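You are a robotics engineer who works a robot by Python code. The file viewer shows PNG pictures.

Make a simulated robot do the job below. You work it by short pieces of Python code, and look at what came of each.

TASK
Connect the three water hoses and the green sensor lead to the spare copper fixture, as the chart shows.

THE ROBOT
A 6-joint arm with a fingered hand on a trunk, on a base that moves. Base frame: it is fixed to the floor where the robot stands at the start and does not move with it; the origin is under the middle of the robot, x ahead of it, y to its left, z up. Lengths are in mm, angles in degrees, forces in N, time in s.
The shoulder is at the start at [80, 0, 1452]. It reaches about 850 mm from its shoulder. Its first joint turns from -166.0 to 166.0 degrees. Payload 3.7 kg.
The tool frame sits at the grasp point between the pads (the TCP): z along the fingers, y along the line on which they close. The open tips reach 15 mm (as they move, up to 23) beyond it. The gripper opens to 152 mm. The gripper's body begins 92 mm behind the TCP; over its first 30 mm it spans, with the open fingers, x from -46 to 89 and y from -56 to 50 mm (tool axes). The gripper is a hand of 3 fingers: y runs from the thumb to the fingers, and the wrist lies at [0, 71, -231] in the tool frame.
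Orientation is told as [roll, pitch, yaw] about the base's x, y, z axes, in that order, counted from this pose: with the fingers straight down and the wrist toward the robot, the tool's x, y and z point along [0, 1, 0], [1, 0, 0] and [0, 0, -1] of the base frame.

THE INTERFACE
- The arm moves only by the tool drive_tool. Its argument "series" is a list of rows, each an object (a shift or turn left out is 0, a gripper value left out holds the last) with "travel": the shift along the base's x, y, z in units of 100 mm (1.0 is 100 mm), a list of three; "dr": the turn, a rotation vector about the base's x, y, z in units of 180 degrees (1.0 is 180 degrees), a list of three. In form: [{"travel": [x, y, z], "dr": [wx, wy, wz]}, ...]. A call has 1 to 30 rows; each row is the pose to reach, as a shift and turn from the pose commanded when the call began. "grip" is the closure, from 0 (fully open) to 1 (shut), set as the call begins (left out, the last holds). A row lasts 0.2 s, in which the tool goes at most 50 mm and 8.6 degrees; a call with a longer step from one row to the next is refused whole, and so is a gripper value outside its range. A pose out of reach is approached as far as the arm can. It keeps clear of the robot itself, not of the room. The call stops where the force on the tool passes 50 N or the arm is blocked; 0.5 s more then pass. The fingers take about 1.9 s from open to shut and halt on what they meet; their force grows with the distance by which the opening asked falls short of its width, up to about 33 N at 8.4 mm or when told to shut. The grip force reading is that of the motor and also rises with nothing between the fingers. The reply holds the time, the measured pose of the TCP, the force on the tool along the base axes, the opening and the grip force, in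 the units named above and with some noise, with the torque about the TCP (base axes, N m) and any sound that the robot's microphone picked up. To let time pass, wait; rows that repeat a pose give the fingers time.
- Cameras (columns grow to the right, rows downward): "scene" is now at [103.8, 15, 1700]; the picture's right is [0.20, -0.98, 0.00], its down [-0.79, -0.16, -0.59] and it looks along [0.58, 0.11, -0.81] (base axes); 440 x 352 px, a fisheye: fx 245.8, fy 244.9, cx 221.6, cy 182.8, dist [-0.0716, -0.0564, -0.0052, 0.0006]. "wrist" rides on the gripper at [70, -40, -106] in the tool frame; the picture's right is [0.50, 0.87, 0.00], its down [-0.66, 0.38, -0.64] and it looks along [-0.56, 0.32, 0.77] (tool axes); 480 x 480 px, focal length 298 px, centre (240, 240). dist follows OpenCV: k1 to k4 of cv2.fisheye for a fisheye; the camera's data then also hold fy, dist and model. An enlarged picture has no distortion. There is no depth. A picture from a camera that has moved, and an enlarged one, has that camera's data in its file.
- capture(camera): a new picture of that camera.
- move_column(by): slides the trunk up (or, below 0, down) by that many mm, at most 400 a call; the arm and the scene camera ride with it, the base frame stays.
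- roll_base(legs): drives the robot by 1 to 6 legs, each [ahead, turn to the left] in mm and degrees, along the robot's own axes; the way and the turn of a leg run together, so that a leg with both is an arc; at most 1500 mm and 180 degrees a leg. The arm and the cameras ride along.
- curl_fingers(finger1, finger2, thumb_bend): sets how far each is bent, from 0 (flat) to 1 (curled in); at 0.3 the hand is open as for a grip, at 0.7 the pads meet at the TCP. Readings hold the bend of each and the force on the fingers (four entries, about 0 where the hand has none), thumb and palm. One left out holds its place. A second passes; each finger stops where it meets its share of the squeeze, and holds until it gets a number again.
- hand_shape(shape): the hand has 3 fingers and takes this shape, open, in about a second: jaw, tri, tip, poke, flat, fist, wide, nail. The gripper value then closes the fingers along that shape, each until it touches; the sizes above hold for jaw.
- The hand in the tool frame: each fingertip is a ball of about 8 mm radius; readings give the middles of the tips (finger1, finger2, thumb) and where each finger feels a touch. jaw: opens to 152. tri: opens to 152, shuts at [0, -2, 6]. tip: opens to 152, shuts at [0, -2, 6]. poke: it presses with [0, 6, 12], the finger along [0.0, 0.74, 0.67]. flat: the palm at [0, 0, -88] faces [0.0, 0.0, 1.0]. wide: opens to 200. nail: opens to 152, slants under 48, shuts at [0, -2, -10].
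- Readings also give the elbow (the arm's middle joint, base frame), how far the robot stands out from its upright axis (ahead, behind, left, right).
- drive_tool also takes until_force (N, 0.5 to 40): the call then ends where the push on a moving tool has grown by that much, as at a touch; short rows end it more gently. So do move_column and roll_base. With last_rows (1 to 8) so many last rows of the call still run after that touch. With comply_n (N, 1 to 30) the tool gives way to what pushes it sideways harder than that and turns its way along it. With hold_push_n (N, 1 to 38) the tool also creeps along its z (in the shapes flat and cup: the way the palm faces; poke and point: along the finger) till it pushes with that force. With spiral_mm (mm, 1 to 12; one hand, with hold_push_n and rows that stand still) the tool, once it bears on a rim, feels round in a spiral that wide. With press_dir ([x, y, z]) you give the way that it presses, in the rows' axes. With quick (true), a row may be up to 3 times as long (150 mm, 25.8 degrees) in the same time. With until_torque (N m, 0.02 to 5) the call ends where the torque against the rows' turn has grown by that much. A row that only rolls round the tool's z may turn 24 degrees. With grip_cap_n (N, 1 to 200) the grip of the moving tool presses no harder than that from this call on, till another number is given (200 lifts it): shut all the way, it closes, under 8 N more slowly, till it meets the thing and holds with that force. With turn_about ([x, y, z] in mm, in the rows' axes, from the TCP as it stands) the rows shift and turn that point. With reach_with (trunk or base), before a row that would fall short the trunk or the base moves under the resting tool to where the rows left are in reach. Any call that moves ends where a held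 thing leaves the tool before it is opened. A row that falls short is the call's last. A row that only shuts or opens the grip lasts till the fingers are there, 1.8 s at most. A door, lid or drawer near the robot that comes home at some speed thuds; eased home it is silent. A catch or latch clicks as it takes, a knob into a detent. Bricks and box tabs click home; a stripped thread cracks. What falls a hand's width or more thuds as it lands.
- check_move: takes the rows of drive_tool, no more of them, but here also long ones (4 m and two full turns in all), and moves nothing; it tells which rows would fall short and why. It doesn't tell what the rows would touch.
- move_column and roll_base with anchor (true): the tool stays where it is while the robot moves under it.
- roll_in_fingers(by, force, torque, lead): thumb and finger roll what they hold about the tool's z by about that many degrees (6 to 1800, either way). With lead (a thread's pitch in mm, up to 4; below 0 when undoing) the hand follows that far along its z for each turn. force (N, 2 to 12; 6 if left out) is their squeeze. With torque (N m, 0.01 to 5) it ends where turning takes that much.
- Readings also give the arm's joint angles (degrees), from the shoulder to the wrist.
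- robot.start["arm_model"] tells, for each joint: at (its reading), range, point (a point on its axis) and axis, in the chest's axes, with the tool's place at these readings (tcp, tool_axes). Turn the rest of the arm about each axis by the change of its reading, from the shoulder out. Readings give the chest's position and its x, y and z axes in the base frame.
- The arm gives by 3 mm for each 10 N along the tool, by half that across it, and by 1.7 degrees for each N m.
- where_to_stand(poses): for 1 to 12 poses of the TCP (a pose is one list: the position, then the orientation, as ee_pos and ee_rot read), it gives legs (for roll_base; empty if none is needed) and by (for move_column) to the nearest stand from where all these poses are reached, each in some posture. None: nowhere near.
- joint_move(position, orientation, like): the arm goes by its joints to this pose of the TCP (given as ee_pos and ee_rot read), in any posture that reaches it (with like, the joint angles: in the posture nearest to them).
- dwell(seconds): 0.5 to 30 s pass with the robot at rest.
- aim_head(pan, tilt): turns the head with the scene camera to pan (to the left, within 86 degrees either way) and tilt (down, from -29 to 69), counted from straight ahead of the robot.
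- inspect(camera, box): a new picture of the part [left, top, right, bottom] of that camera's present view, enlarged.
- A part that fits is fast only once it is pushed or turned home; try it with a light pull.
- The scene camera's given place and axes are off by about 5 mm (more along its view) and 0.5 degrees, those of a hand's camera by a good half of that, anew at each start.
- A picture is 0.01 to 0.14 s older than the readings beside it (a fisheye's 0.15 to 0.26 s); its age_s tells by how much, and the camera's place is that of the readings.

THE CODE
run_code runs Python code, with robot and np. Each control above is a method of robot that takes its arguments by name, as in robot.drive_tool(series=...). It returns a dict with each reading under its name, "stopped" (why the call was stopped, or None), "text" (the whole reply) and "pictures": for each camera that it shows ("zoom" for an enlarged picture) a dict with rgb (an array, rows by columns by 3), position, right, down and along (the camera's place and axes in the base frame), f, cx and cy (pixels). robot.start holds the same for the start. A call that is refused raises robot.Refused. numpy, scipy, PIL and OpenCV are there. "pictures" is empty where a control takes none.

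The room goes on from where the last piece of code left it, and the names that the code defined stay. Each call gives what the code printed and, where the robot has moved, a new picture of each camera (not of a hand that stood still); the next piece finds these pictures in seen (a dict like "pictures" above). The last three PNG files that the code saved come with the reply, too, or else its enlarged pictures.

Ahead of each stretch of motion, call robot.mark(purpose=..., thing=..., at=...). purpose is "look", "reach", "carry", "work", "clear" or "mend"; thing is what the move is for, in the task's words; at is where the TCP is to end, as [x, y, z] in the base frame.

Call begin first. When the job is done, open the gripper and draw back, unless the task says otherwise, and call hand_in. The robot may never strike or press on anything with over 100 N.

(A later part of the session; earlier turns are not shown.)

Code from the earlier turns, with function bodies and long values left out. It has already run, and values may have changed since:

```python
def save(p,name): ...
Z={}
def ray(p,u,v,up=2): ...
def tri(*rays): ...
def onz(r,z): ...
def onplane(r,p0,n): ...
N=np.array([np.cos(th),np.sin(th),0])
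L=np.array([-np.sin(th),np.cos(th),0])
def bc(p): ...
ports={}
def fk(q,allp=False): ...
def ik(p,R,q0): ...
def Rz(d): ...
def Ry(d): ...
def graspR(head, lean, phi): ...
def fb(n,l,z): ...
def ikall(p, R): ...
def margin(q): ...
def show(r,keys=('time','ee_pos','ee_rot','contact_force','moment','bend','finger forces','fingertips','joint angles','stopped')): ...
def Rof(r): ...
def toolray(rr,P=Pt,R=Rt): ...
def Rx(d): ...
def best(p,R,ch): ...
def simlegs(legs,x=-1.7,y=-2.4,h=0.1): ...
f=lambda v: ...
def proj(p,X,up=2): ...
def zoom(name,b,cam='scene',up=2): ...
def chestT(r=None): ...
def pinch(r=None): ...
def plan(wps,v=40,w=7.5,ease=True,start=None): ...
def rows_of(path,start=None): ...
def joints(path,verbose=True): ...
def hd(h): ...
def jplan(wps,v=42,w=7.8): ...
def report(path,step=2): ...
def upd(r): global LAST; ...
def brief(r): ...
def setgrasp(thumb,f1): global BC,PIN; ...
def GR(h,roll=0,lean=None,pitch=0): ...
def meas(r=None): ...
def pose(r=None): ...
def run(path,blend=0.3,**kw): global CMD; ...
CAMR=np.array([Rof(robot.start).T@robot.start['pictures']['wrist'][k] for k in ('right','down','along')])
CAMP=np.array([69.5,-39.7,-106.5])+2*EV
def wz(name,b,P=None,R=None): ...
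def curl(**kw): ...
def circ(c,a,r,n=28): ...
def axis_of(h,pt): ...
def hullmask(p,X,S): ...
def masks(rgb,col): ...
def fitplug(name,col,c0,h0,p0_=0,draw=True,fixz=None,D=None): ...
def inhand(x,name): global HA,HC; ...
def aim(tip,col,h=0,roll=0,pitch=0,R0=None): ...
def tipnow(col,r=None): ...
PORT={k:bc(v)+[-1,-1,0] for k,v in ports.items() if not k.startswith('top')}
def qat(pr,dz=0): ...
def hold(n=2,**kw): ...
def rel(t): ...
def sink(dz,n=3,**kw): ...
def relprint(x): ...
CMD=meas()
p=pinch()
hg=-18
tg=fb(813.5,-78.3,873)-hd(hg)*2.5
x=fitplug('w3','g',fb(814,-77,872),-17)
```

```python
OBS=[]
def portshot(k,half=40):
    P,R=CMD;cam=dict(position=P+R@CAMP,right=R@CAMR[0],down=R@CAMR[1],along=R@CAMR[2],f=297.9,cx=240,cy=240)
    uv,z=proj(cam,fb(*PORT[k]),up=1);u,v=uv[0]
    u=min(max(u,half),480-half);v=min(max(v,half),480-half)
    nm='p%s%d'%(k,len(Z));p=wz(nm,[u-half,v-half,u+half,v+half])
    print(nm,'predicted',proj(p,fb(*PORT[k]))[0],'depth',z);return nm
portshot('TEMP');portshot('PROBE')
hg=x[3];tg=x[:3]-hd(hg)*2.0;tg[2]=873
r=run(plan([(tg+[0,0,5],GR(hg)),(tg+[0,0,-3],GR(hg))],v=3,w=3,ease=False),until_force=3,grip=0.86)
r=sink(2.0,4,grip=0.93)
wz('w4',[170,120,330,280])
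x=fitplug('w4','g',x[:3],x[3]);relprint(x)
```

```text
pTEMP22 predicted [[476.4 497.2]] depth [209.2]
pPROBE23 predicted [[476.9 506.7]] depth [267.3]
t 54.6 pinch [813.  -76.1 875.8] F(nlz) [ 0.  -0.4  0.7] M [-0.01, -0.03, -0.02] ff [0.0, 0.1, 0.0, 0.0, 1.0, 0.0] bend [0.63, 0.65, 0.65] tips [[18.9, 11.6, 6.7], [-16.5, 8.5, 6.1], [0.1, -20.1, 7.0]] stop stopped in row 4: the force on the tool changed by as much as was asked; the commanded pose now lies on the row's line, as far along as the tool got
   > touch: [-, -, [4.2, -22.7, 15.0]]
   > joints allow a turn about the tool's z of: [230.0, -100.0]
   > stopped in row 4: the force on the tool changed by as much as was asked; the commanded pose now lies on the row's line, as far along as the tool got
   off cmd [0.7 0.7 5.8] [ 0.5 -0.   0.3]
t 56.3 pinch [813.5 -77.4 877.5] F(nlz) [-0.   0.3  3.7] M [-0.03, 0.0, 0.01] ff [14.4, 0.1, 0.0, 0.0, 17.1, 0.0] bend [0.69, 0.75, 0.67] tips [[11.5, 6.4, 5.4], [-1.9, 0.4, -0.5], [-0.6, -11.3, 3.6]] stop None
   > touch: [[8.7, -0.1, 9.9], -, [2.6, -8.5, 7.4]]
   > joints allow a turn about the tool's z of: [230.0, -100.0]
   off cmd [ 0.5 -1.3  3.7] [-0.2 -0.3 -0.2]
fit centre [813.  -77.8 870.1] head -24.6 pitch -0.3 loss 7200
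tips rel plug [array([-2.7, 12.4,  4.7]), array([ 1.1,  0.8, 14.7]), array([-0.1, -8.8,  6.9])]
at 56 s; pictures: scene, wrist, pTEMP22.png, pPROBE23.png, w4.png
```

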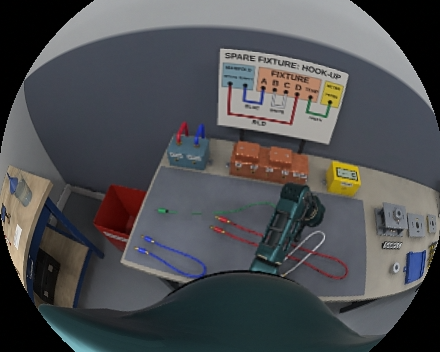

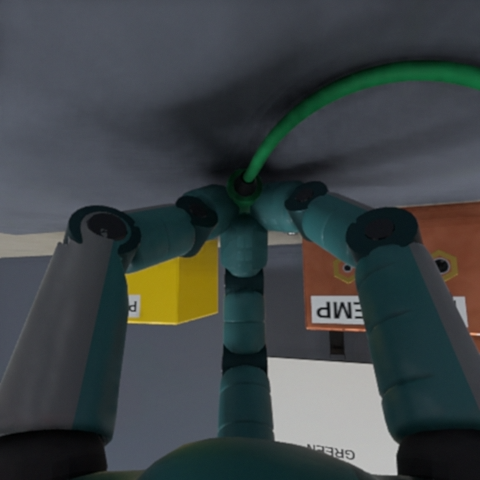

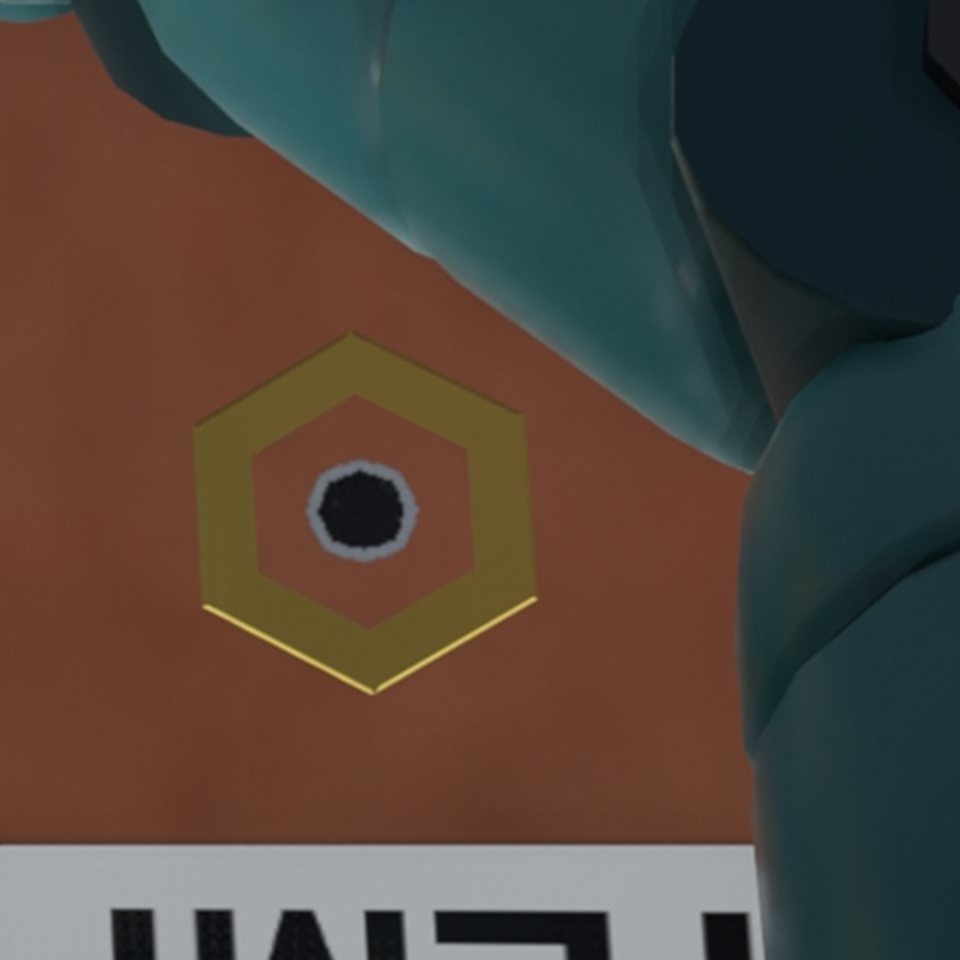

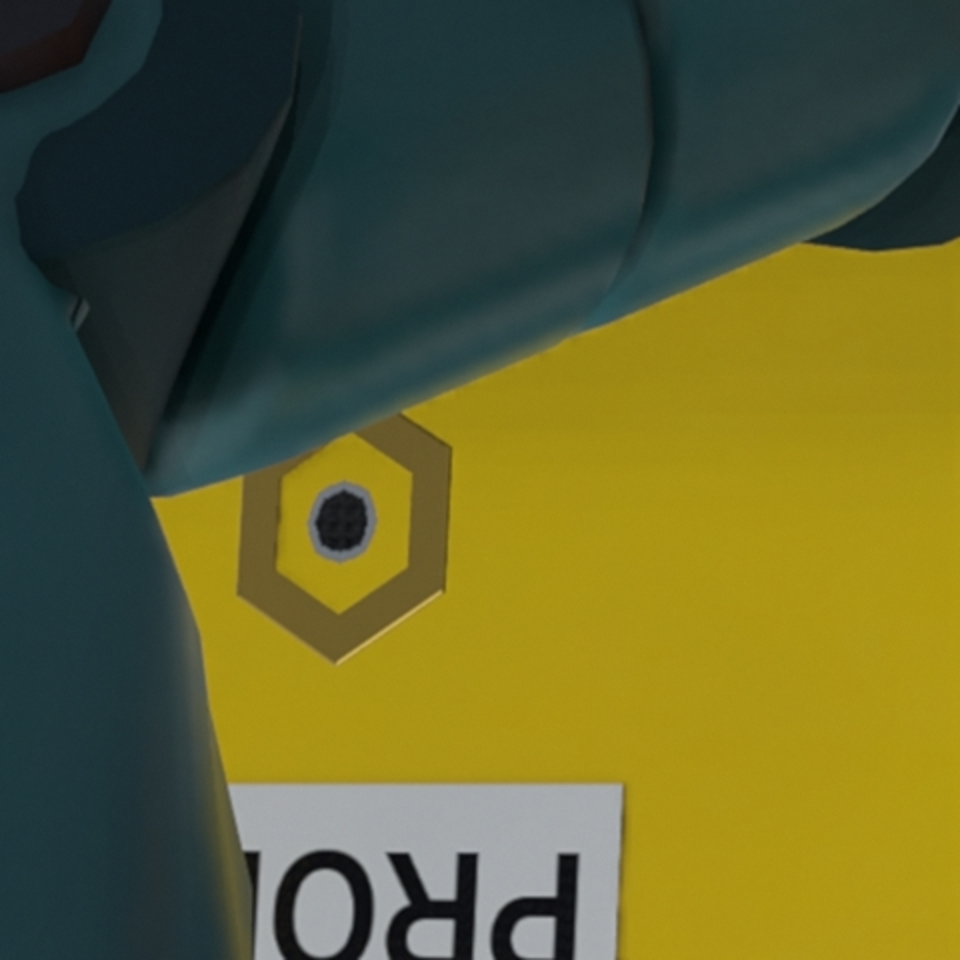

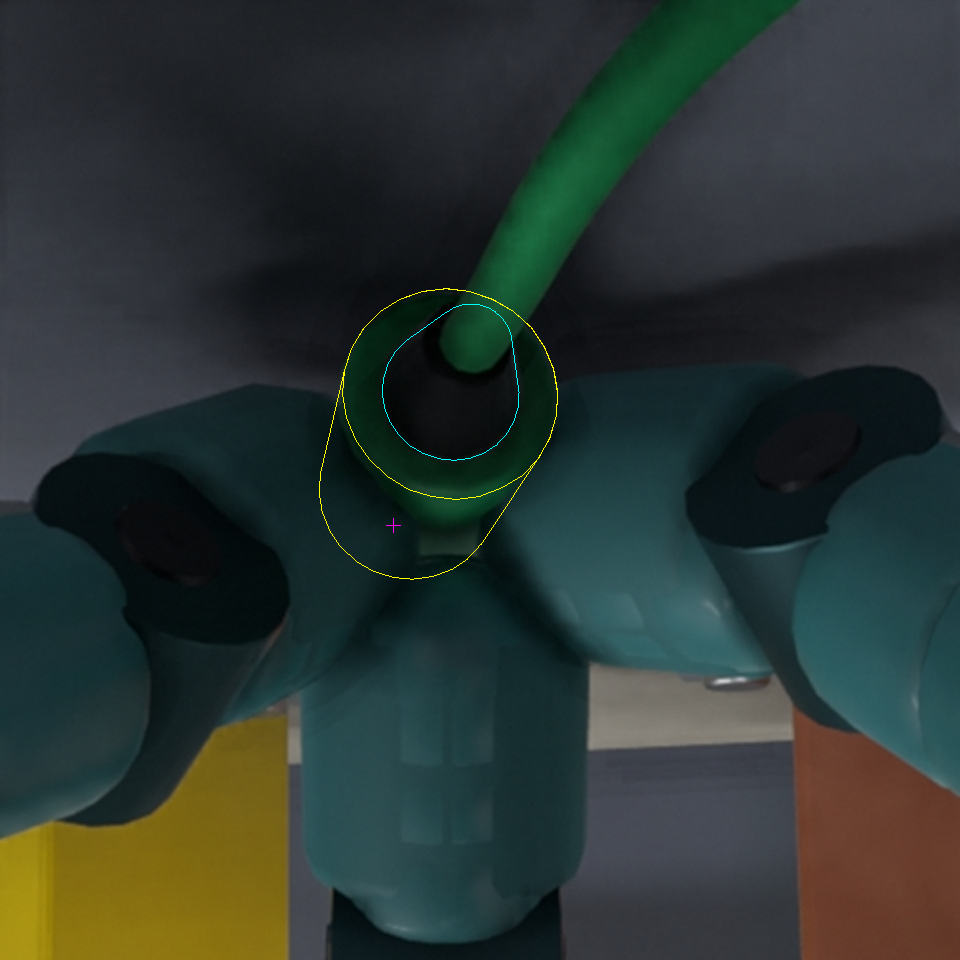

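```python
OBS+= [('TEMP','pTEMP22',362,511),('PROBE','pPROBE23',342,521)]
for k,nm,u,v in OBS:
    print(k,[bc(onplane(ray(nm,u,v),N*n,N)) for n in (906,911)])
CMD=meas()
r=curl(finger2=1.0)
inhand(x,'w4')
robot.mark(purpose='carry',thing='green sensor lead',at=(fb(890,-215,902)).tolist())
end=aim(fb(878,-222,903),'g',roll=-6)
path=plan([(pinch()+[0,0,18]-L*12,CMD[1]),end],v=30,w=6);joints(path)
r=run(path)
wz('w4',[170,120,330,280]);
```

```text
TEMP [array([906. , -32. , 902.7]), array([911. , -31.9, 902.4])]
PROBE [array([ 906. , -223.9,  903. ]), array([ 911. , -228.1,  902.7])]
t 57.4 pinch [813.5 -77.6 877.7] F(nlz) [-0.1  0.1  5. ] M [-0.01, -0.02, -0.03] ff [0.0, 0.0, 0.1, 0.1, 0.0, 0.0] bend [0.68, 0.76, 0.66] tips [[11.5, 6.4, 5.4], [1.9, -1.2, -3.3], [-0.6, -11.3, 3.6]] stop None
in hand: off [ 0.3 -1.4 -4.8] yaw -6.9 pitch -0.3
rows 8 min margin 20.4 max step [4. 3. 0. 6. 3. 5. 7.] end [ 37.  32.   0.  75. -18. -67. -90.]
t 59.7 pinch [ 850.2 -220.4  903.6] F(nlz) [ 0.1 -0.4 -0.1] M [0.01, 0.06, -0.03] ff [11.5, 0.1, 0.0, 0.0, 12.2, 0.0] bend [0.7, 0.94, 0.68] tips [[8.4, 4.9, 4.1], [19.8, -10.6, -34.9], [-0.5, -13.2, 6.2]] stop None
   > touch: [[9.1, 0.7, 11.1], -, [4.7, -12.0, 13.2]]
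   > joints allow a turn about the tool's z of: [290.0, -60.0]
   off cmd [-2.3 -0.2 -4. ] [-0.2  0.1 -0.3]
at 61 s; pictures: scene, wrist, w4.png
```

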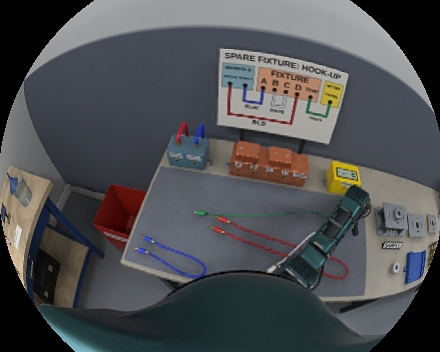

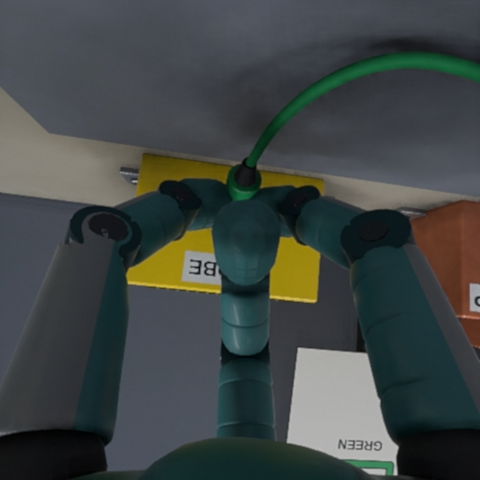

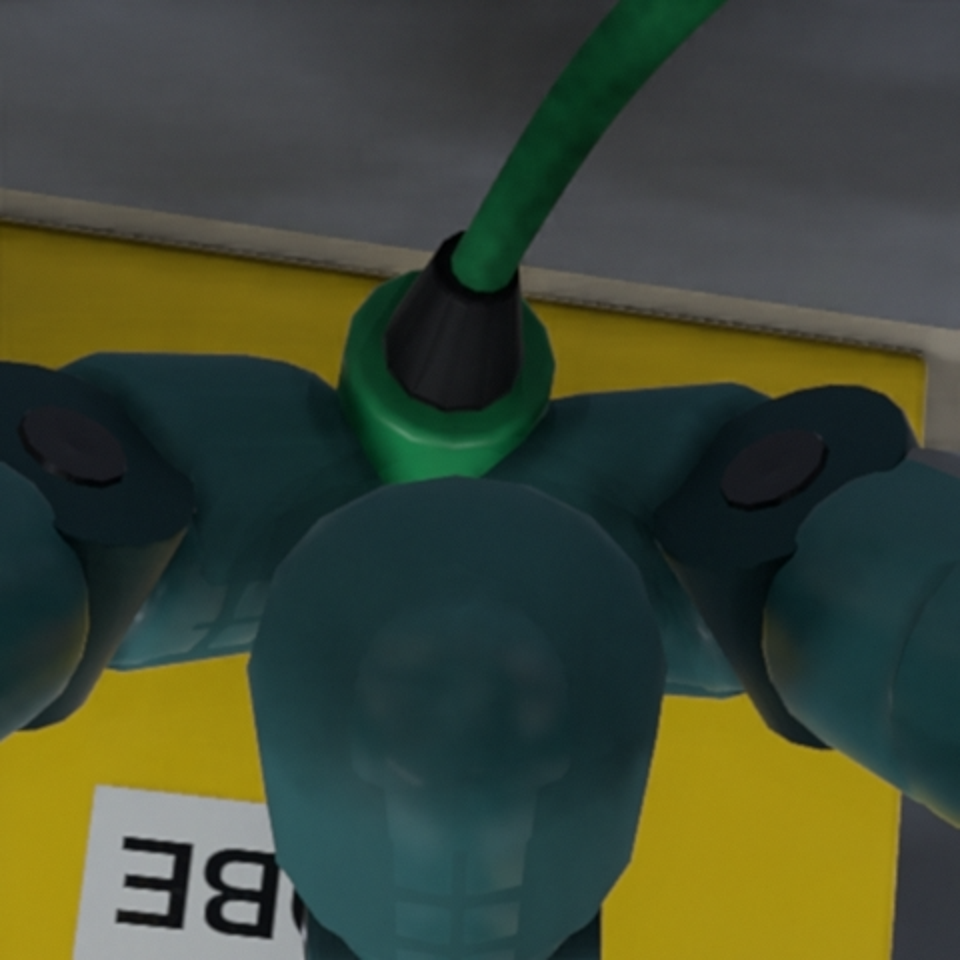

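```python
CMD=meas()
wz('w4',[170,120,330,280])
x=fitplug('w4','g',pinch()+[0,0,-6],-3,8);relprint(x)
wz('w5',[105,110,345,350]);zoom('s1',[310,165,370,225]);
```

```text
fit centre [ 855.1 -222.8  897.3] head -4.2 pitch 16.4 loss 3080
tips rel plug [array([-4.6, 10. ,  7.4]), array([-35.1,  -2.5,  25.7]), array([-0.6, -9.1,  7.1])]
at 61 s; pictures: w4.png, w5.png, s1.png
```

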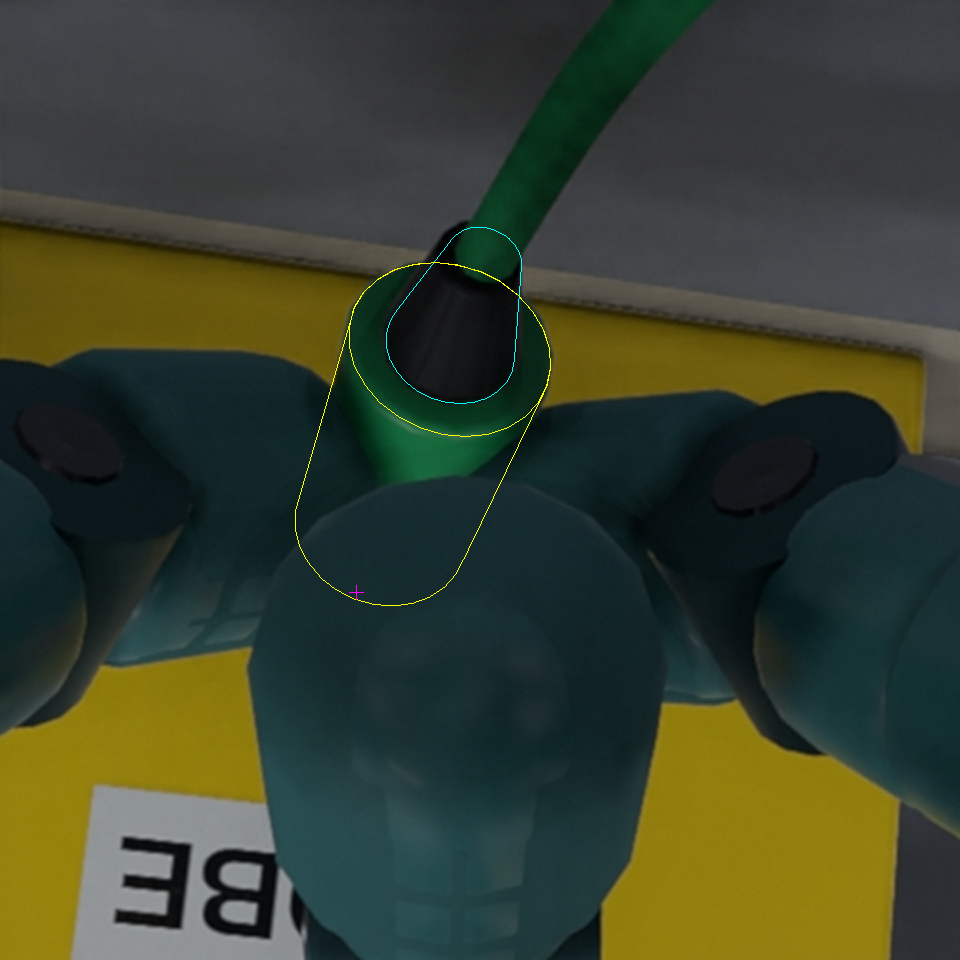

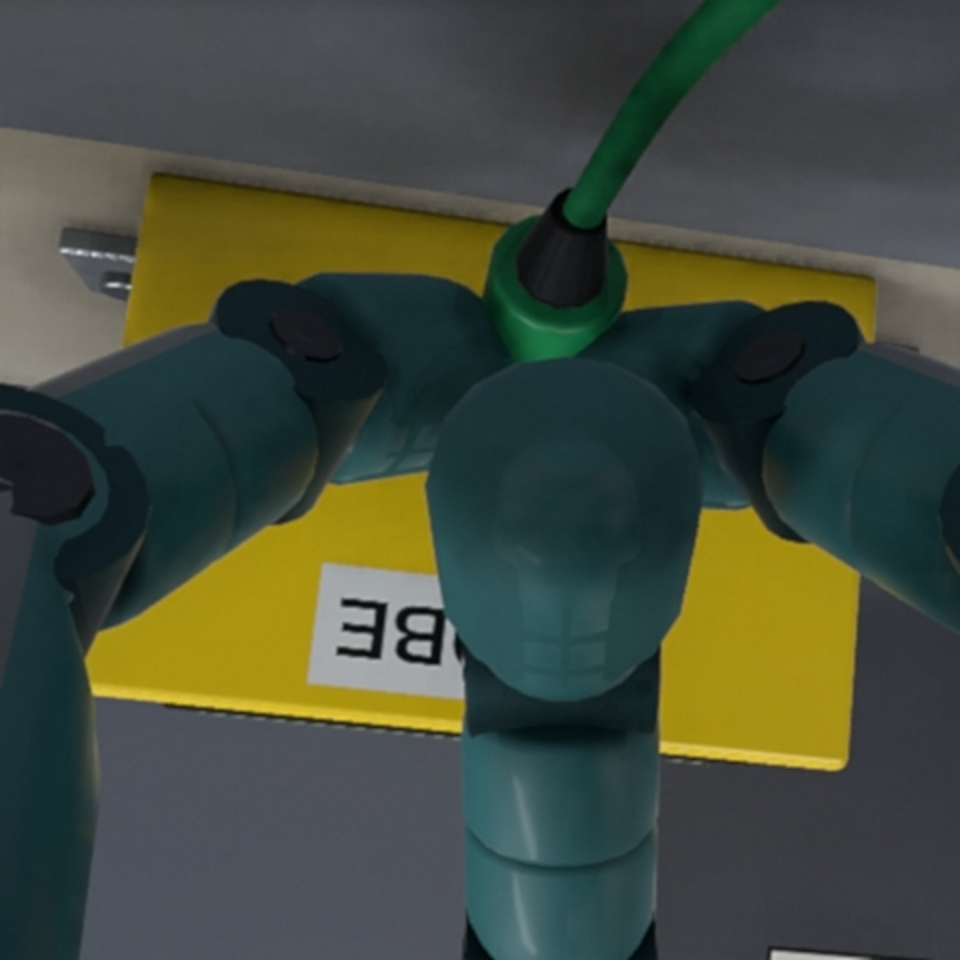

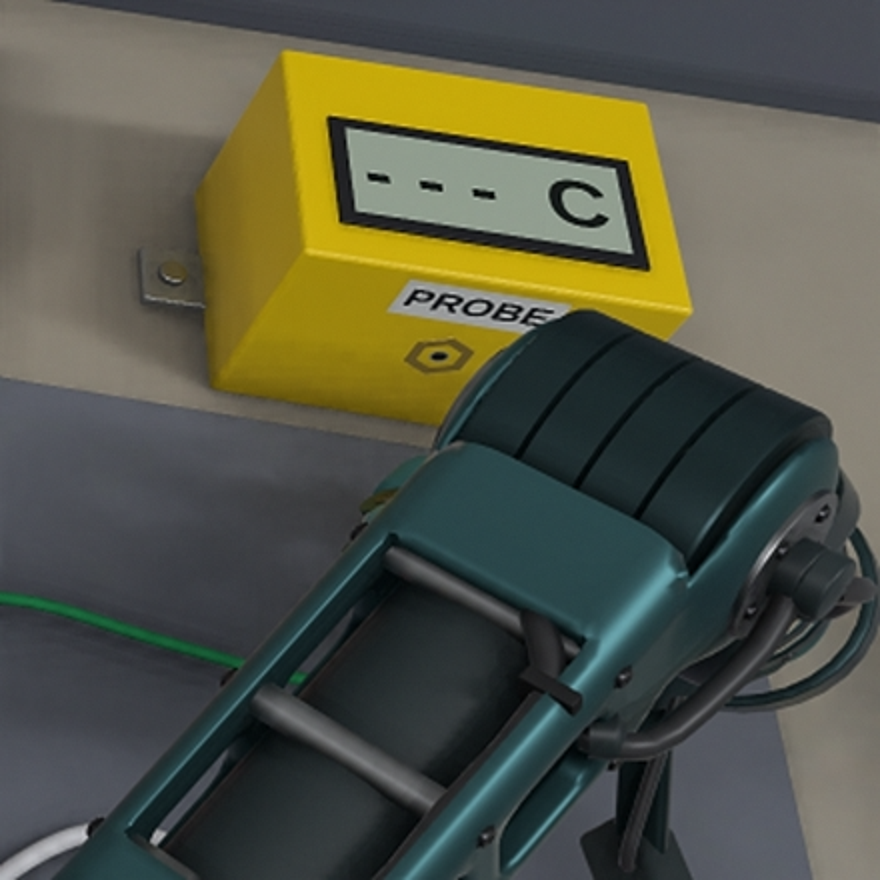

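```python
for nm,(u,v) in dict(br=(152,173),bl=(877,277),tl=(848,771)).items(): print(nm,[bc(onplane(ray('w5',u,v),N*n,N)) for n in (902,906)])
robot.mark(purpose='mend',thing='green sensor lead',at=(CMD[0]+[0,0,-22]).tolist())
p=pinch();p[2]=881
LEAN=34
r=run(plan([(p,GR(2))],v=14,ease=False))
r=curl(finger1=0.6,finger2=1.0,thumb_bend=0.58)
wz('w3',[170,120,330,280]);
```

```text
br [array([ 902. , -281. ,  865.3]), array([ 906. , -282. ,  863.7])]
bl [array([ 902. , -164.2,  864.9]), array([ 906. , -162.7,  863.2])]
tl [array([ 902. , -163.5,  944.8]), array([ 906. , -161.9,  945. ])]
t 61.4 pinch [ 849.7 -220.4  879.8] F(nlz) [-0.1  0.   0.9] M [-0.01, 0.0, -0.01] ff [11.8, 0.0, 0.0, 0.0, 12.7, 0.0] bend [0.71, 0.94, 0.68] tips [[6.9, 3.8, 2.9], [19.8, -10.6, -34.9], [-0.3, -14.5, 5.8]] stop None
   > touch: [[7.1, 0.8, 11.1], -, [4.8, -13.6, 13.2]]
   > joints allow a turn about the tool's z of: [60.0, -70.0]
   off cmd [-0.5  0.1 -1.2] [0.1 0.2 0.1]
t 62.4 pinch [ 849.5 -220.3  880.3] F(nlz) [-0.2 -0.   0.1] M [0.01, 0.0, 0.0] ff [0.0, 0.0, 0.0, 0.0, 0.1, 0.0] bend [0.6, 1.0, 0.58] tips [[23.9, 13.7, 6.2], [17.8, -10.5, -45.8], [0.2, -25.8, 1.4]] stop None
at 62 s; pictures: scene, wrist, w3.png
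```

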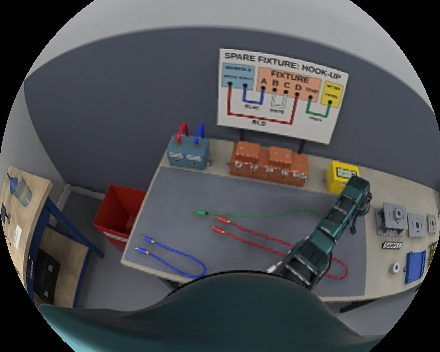

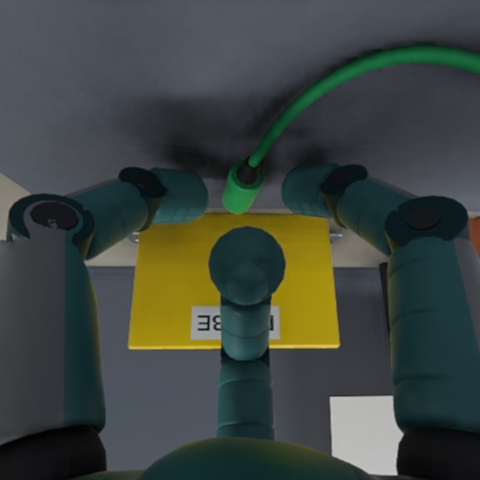

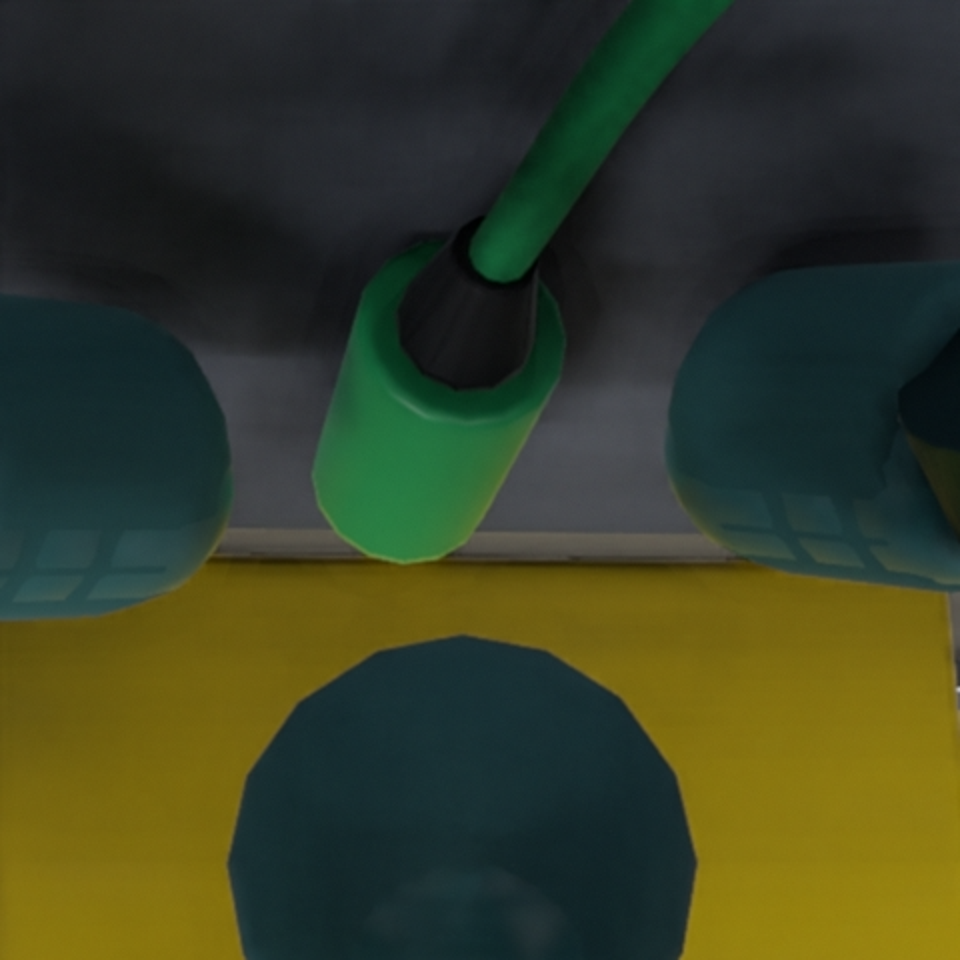

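```python
x=fitplug('w3','g',fb(852,-222,872),-8)
WALL=906
for k in PORT: PORT[k]=np.array([WALL,bc(ports[k])[1]-7.5,902.7])
r=curl(finger1=0.615,thumb_bend=0.6)
LEAN=32
setgrasp([-0.4,-18.8,0.9],[15.1,8.8,7.0])
hg=x[3];tg=x[:3]-hd(hg)*2.5+hd(hg-90)*0.5;tg[2]=873
r=run(plan([(tg+[0,0,5],GR(hg)),(tg+[0,0,-3],GR(hg))],v=3.5,w=4,ease=False),until_force=2)
wz('w3',[170,120,330,280]);
```

```text
fit centre [ 853.8 -220.7  869.7] head -9.0 pitch 0.1 loss 4116
t 63.3 pinch [ 849.7 -218.5  881.9] F(nlz) [ 0.  -0.1 -0.1] M [0.03, 0.0, 0.02] ff [0.0, 0.0, 0.0, 0.0, 0.0, 0.0] bend [0.61, 1.0, 0.61] tips [[22.7, 12.2, 5.6], [17.8, -10.5, -45.8], [0.3, -20.1, -0.1]] stop None
t 65.1 pinch [ 852.  -221.   873.7] F(nlz) [0.1 0.5 0.9] M [-0.01, 0.02, -0.02] ff [1.4, 0.0, 0.0, 0.0, 0.0, 0.1] bend [0.61, 1.0, 0.62] tips [[22.7, 12.2, 5.6], [17.8, -10.5, -45.8], [0.8, -20.3, 1.3]] stop stopped in row 5: the force on the tool changed by as much as was asked; the commanded pose now lies on the row's line, as far along as the tool got
   > touch: [[22.8, 7.9, 15.4], -, -]
   > joints allow a turn about the tool's z of: [30.0, -70.0]
   > stopped in row 5: the force on the tool changed by as much as was asked; the commanded pose now lies on the row's line, as far along as the tool got
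   off cmd [ 0.8 -0.1  3.7] [0.3 0.2 0.3]
at 65 s; pictures: scene, wrist, w3.png
```

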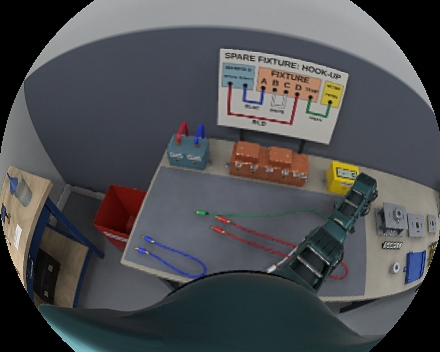

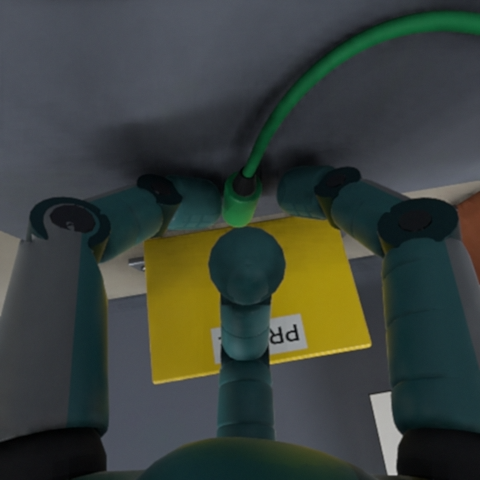

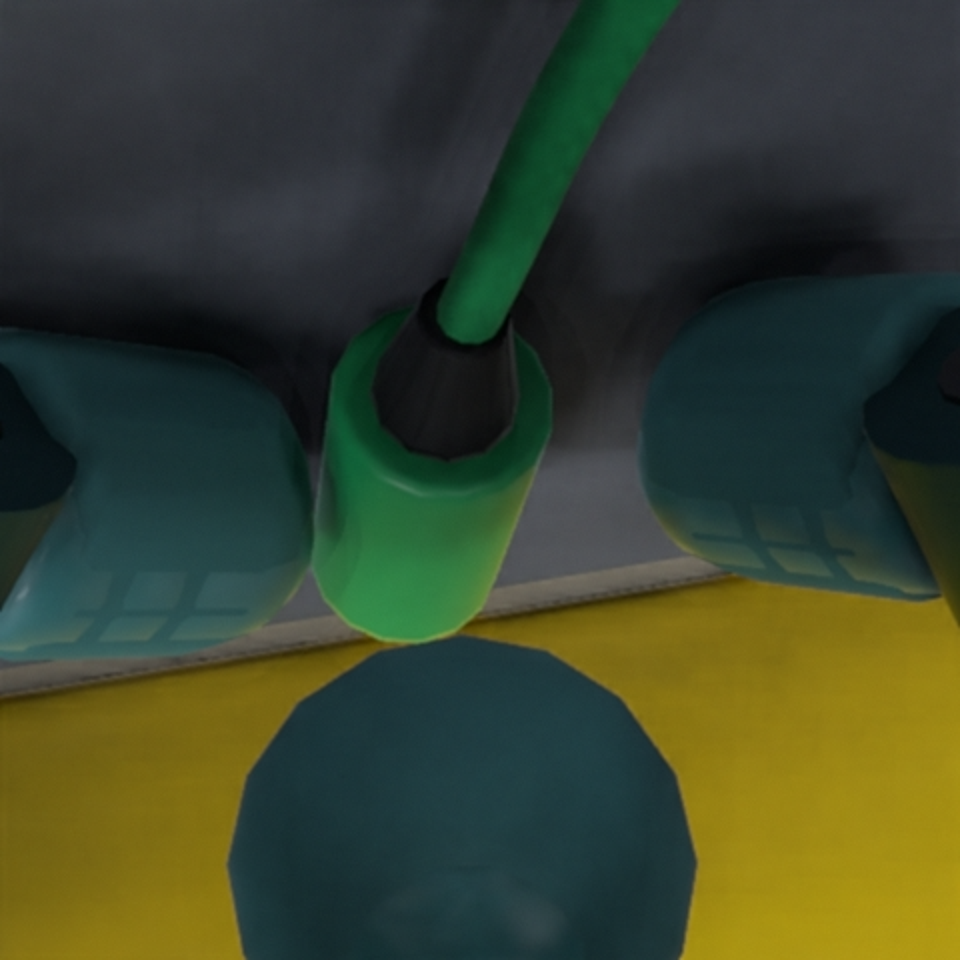

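```python
r=curl(finger1=0.71)
robot.mark(purpose='carry',thing='green sensor lead',at=(fb(890,-222,902)).tolist())
r=run(plan([(pinch()+[0,0,24],CMD[1])],v=10))
wz('w4',[170,120,330,280])
x=fitplug('w4','g',pinch()+[0,0,0],-5,0);relprint(x)
```

```text
t 66.4 pinch [ 852.1 -220.6  873.6] F(nlz) [-0.4  0.4  1.2] M [0.0, -0.02, 0.03] ff [2.6, 0.1, 0.1, 0.1, 1.0, 0.0] bend [0.68, 1.0, 0.61] tips [[9.8, 5.6, 8.7], [17.8, -10.5, -45.8], [0.8, -20.3, 1.3]] stop None
   > touch: [[10.0, -0.2, 12.4], -, [2.9, -15.2, 3.3]]
t 68.0 pinch [ 851.8 -220.   896.5] F(nlz) [-0.4  0.5 -0.7] M [-0.01, 0.0, -0.02] ff [5.0, 0.0, 0.0, 0.0, 5.0, 0.0] bend [0.67, 1.0, 0.61] tips [[8.5, 6.1, 10.4], [17.8, -10.5, -45.8], [0.1, -17.7, -1.6]] stop None
   > touch: [[8.0, -1.1, 9.9], -, [4.7, -15.2, 7.2]]
   > joints allow a turn about the tool's z of: [40.0, -70.0]
   off cmd [-0.1  0.9 -1.2] [-0.2  0.1  0.1]
fit centre [ 855.8 -224.3  894.7] head -22.6 pitch -1.4 loss 4230
tips rel plug [array([-1.8, 14.3,  1.3]), array([-38.4, -15.7,  38. ]), array([ -2.7, -13.4,   4.9])]
at 68 s; pictures: scene, wrist, w4.png
```

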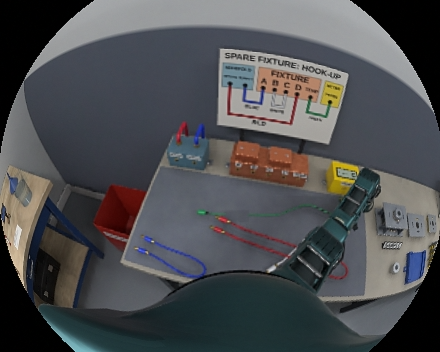

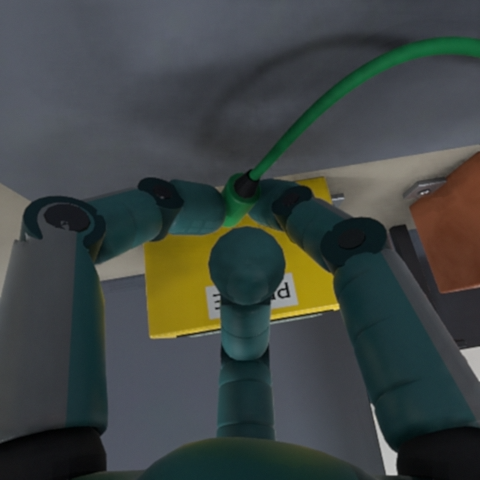

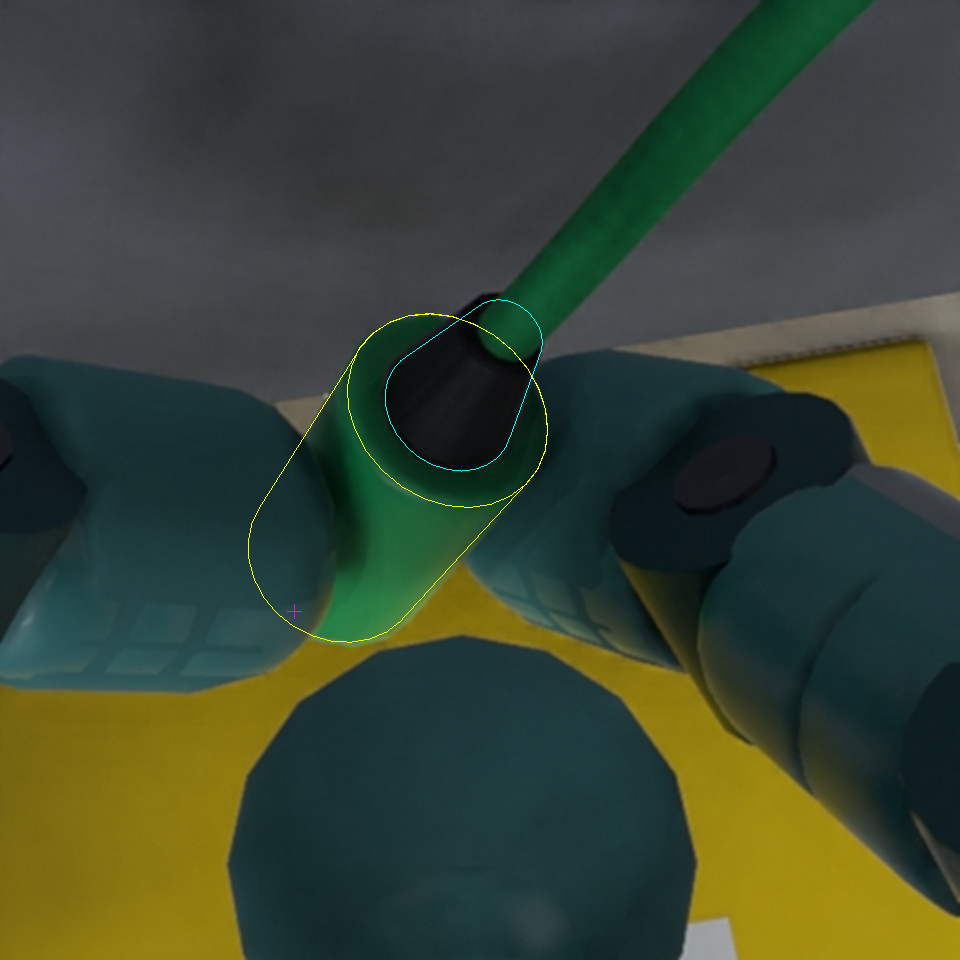

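```python
inhand(x,'w4')
pt=fb(*PORT['PROBE']);print(PORT['PROBE'])
for roll in (0,-8,-16): print(roll,qat(aim(pt+N*13,'g',roll=roll)))
ROLL=-12
end=aim(pt-N*6,'g',roll=ROLL)
path=plan([end],v=15,w=6);joints(path)
r=run(path)
wz('w4',[170,120,330,280])
x=fitplug('w4','g',CMD[0]+CMD[1]@HC,0,0);relprint(x)
wz('w5',[105,110,345,350]);
```

```text
in hand: off [ 4.4 -3.  -2.6] yaw -13.9 pitch -1.2
[ 906.  -222.3  902.7]
0 None
-8 [  36.   52.    0.   42.  -14.  -63. -103.]
-16 [  33.   47.    0.   51.  -22.  -63. -101.]
rows 6 min margin 36.9 max step [0. 0. 0. 0. 0. 3. 5.] end [  35.   45.    0.   56.  -16.  -67. -104.]
t 69.6 pinch [ 871.4 -220.   903.3] F(nlz) [ 0.1 -0.2 -0.5] M [0.02, 0.04, -0.01] ff [5.1, 0.0, 0.0, 0.0, 5.0, 0.0] bend [0.67, 1.0, 0.61] tips [[8.5, 6.1, 10.4], [17.8, -10.5, -45.8], [0.1, -17.7, -1.6]] stop None
   > touch: [[7.7, -0.7, 9.5], -, [4.2, -14.9, 7.0]]
   > joints allow a turn about the tool's z of: [40.0, -50.0]
   off cmd [ 1.5 -0.1 -1.4] [-0.1 -0.2 -0.3]
fit centre [ 874.  -222.8  903.1] head -0.7 pitch 0.3 loss 5027
tips rel plug [array([-0.5, 14.7, -2.6]), array([-36.6,  -7.6,  38.8]), array([ -1. , -11.7,   6.8])]
at 70 s; pictures: scene, wrist, w4.png, w5.png
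```

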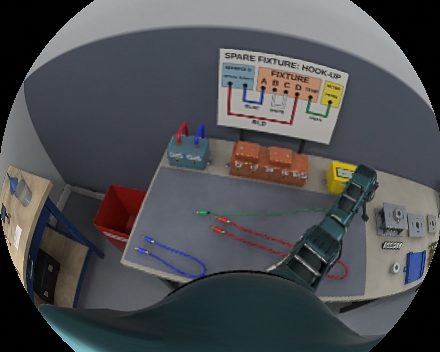

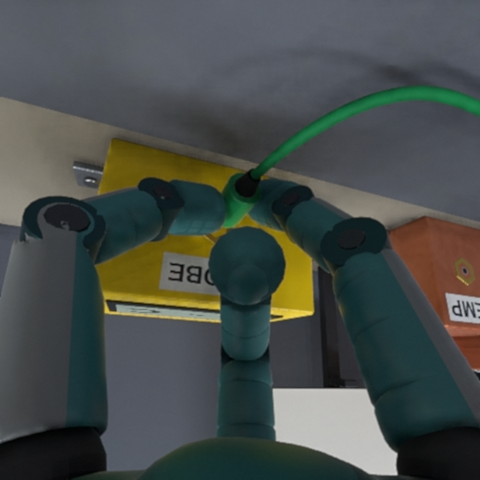

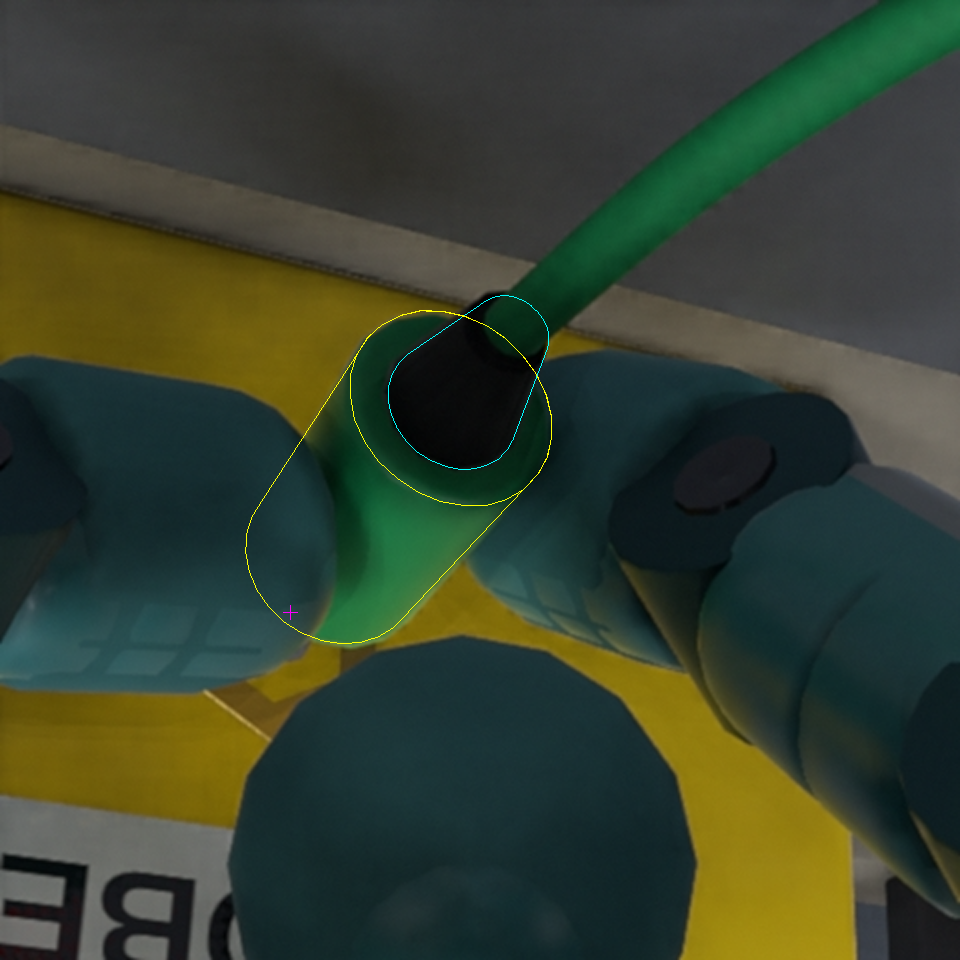

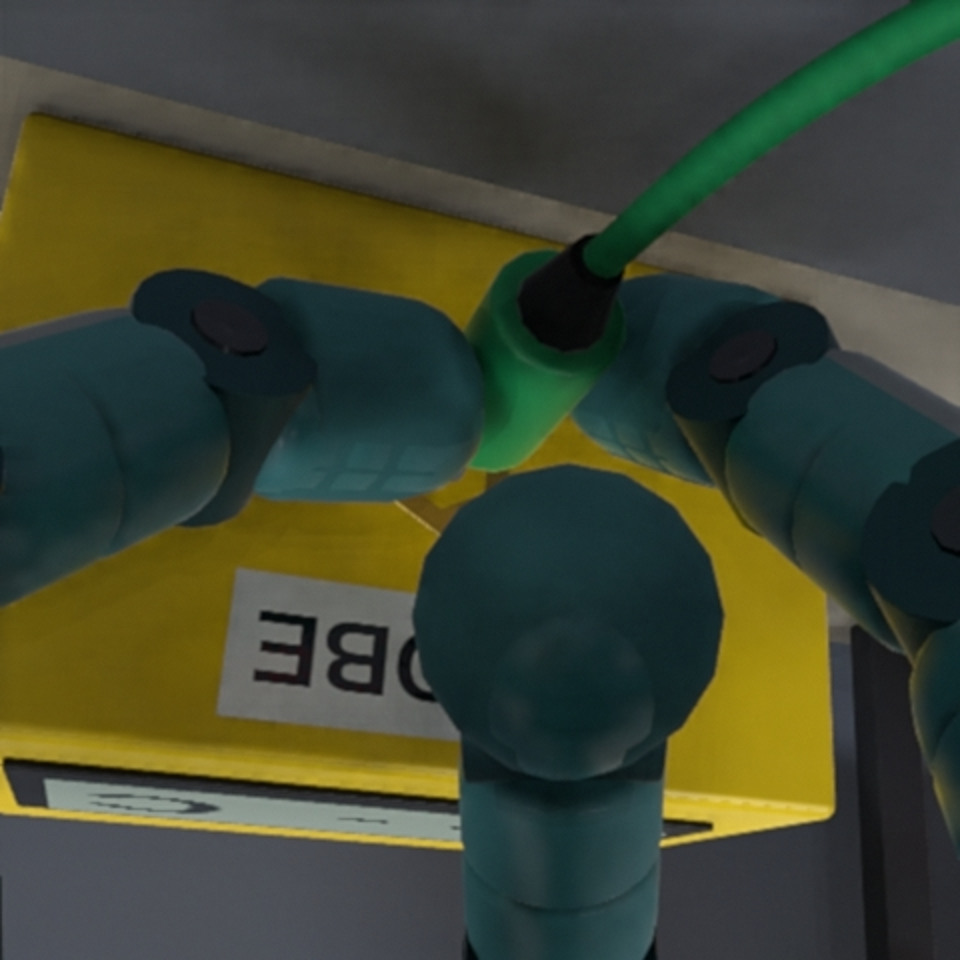

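```python
def W(nm,u,v,n=None): return bc(onplane(ray(nm,u,v),N*(n or WALL),N))
c_=W('pPROBE23',342,521);print('label corner',W('pPROBE23',622,784)-c_,'hex top',W('pPROBE23',335,664)-c_,'hex side',W('pPROBE23',444,590)-c_,W('pPROBE23',451,448)-c_,'inner top',W('pPROBE23',338,613)-c_,'ring',W('pPROBE23',342,562)-c_,W('pPROBE23',342,553)-c_)
c_=W('pTEMP22',362,511);print('hex top',W('pTEMP22',373,693)-c_,W('pTEMP22',537,599)-c_,'inner',W('pTEMP22',369,628)-c_,'ring',W('pTEMP22',362,562)-c_,W('pTEMP22',362,550)-c_)
print('now: label E',W('w5',237,568),W('w5',218,714),'corner br',W('w5',30,113),'tl',W('w5',834,808),'inner top',W('w4',277,707),'inner side',W('w4',341,676),'outer side x',W('w4',378,647))
inhand(x,'w4');print('tip',bc(tipnow('g')))
```

```text
label corner [-0.  25.4 19.1] hex top [ 0.   0.1 10.5] hex side [0.  9.4 5.2] [ 0.   9.4 -5.2] inner top [0.  0.1 6.8] ring [-0.   0.2  3. ] [-0.   0.2  2.4]
hex top [ 0.   0.  10.4] [0.  9.1 5.2] inner [0.  0.  6.7] ring [ 0.  -0.2  2.9] [ 0.  -0.1  2.2]
now: label E [ 906.  -247.7  921.3] [ 906.  -247.5  939.5] corner br [ 906.  -282.2  863.5] tl [ 906.  -163.2  943.3] inner top [ 906.  -221.9  909.3] inner side [ 906.  -216.2  905.3] outer side x [ 906.  -212.8  901.8]
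in hand: off [ 2.8 -3.2 -1.9] yaw -14.6 pitch -1.1
tip [ 899.  -223.1  903.2]
at 70 s; pictures: none, as the robot has not moved
```

```python
PORT['PROBE']=np.array([906,-222.2,902.3])
def line(col,k,d0,d1,step=2.5):
    pt=fb(*PORT[k]);P,R=CMD;t=tipnow(col)
    n=int(np.ceil(abs(d1-d0)/step))
    return [(P+(pt+N*d-t),R) for d in np.linspace(d0,d1,n+1)]
robot.mark(purpose='work',thing='green sensor lead into PROBE',at=(CMD[0]+N*19).tolist())
r=run(line('g','PROBE',-5,14),until_force=3.5)
print('tip',bc(tipnow('g')))
wz('w4',[170,120,330,280])
x=fitplug('w4','g',CMD[0]+CMD[1]@HC,0,0);relprint(x)
```

```text
t 72.5 pinch [ 890.8 -217.5  902.9] F(nlz) [-2.1  2.2 -0.3] M [0.0, 0.0, -0.01] ff [3.2, 0.0, 0.1, 0.0, 1.8, 0.0] bend [0.69, 1.0, 0.59] tips [[7.2, 3.7, 8.6], [17.8, -10.5, -45.8], [-0.1, -20.2, -4.1]] stop None
   > touch: [[5.9, -2.4, 7.4], -, [5.4, -16.2, 4.8]]
   > joints allow a turn about the tool's z of: [20.0, -50.0]
   off cmd [-0.6  1.6 -0.5] [-0.  -0.  -0.2]
tip [ 919.8 -221.8  902.1]
fit centre [ 882.7 -221.   900.9] head 3.4 pitch 5.7 loss 13776
tips rel plug [array([12.4, 10.7,  0.2]), array([-21.1,  -5.9,  39.9]), array([  9.6, -15.3,   9.6])]
at 73 s; pictures: scene, wrist, w4.png
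```

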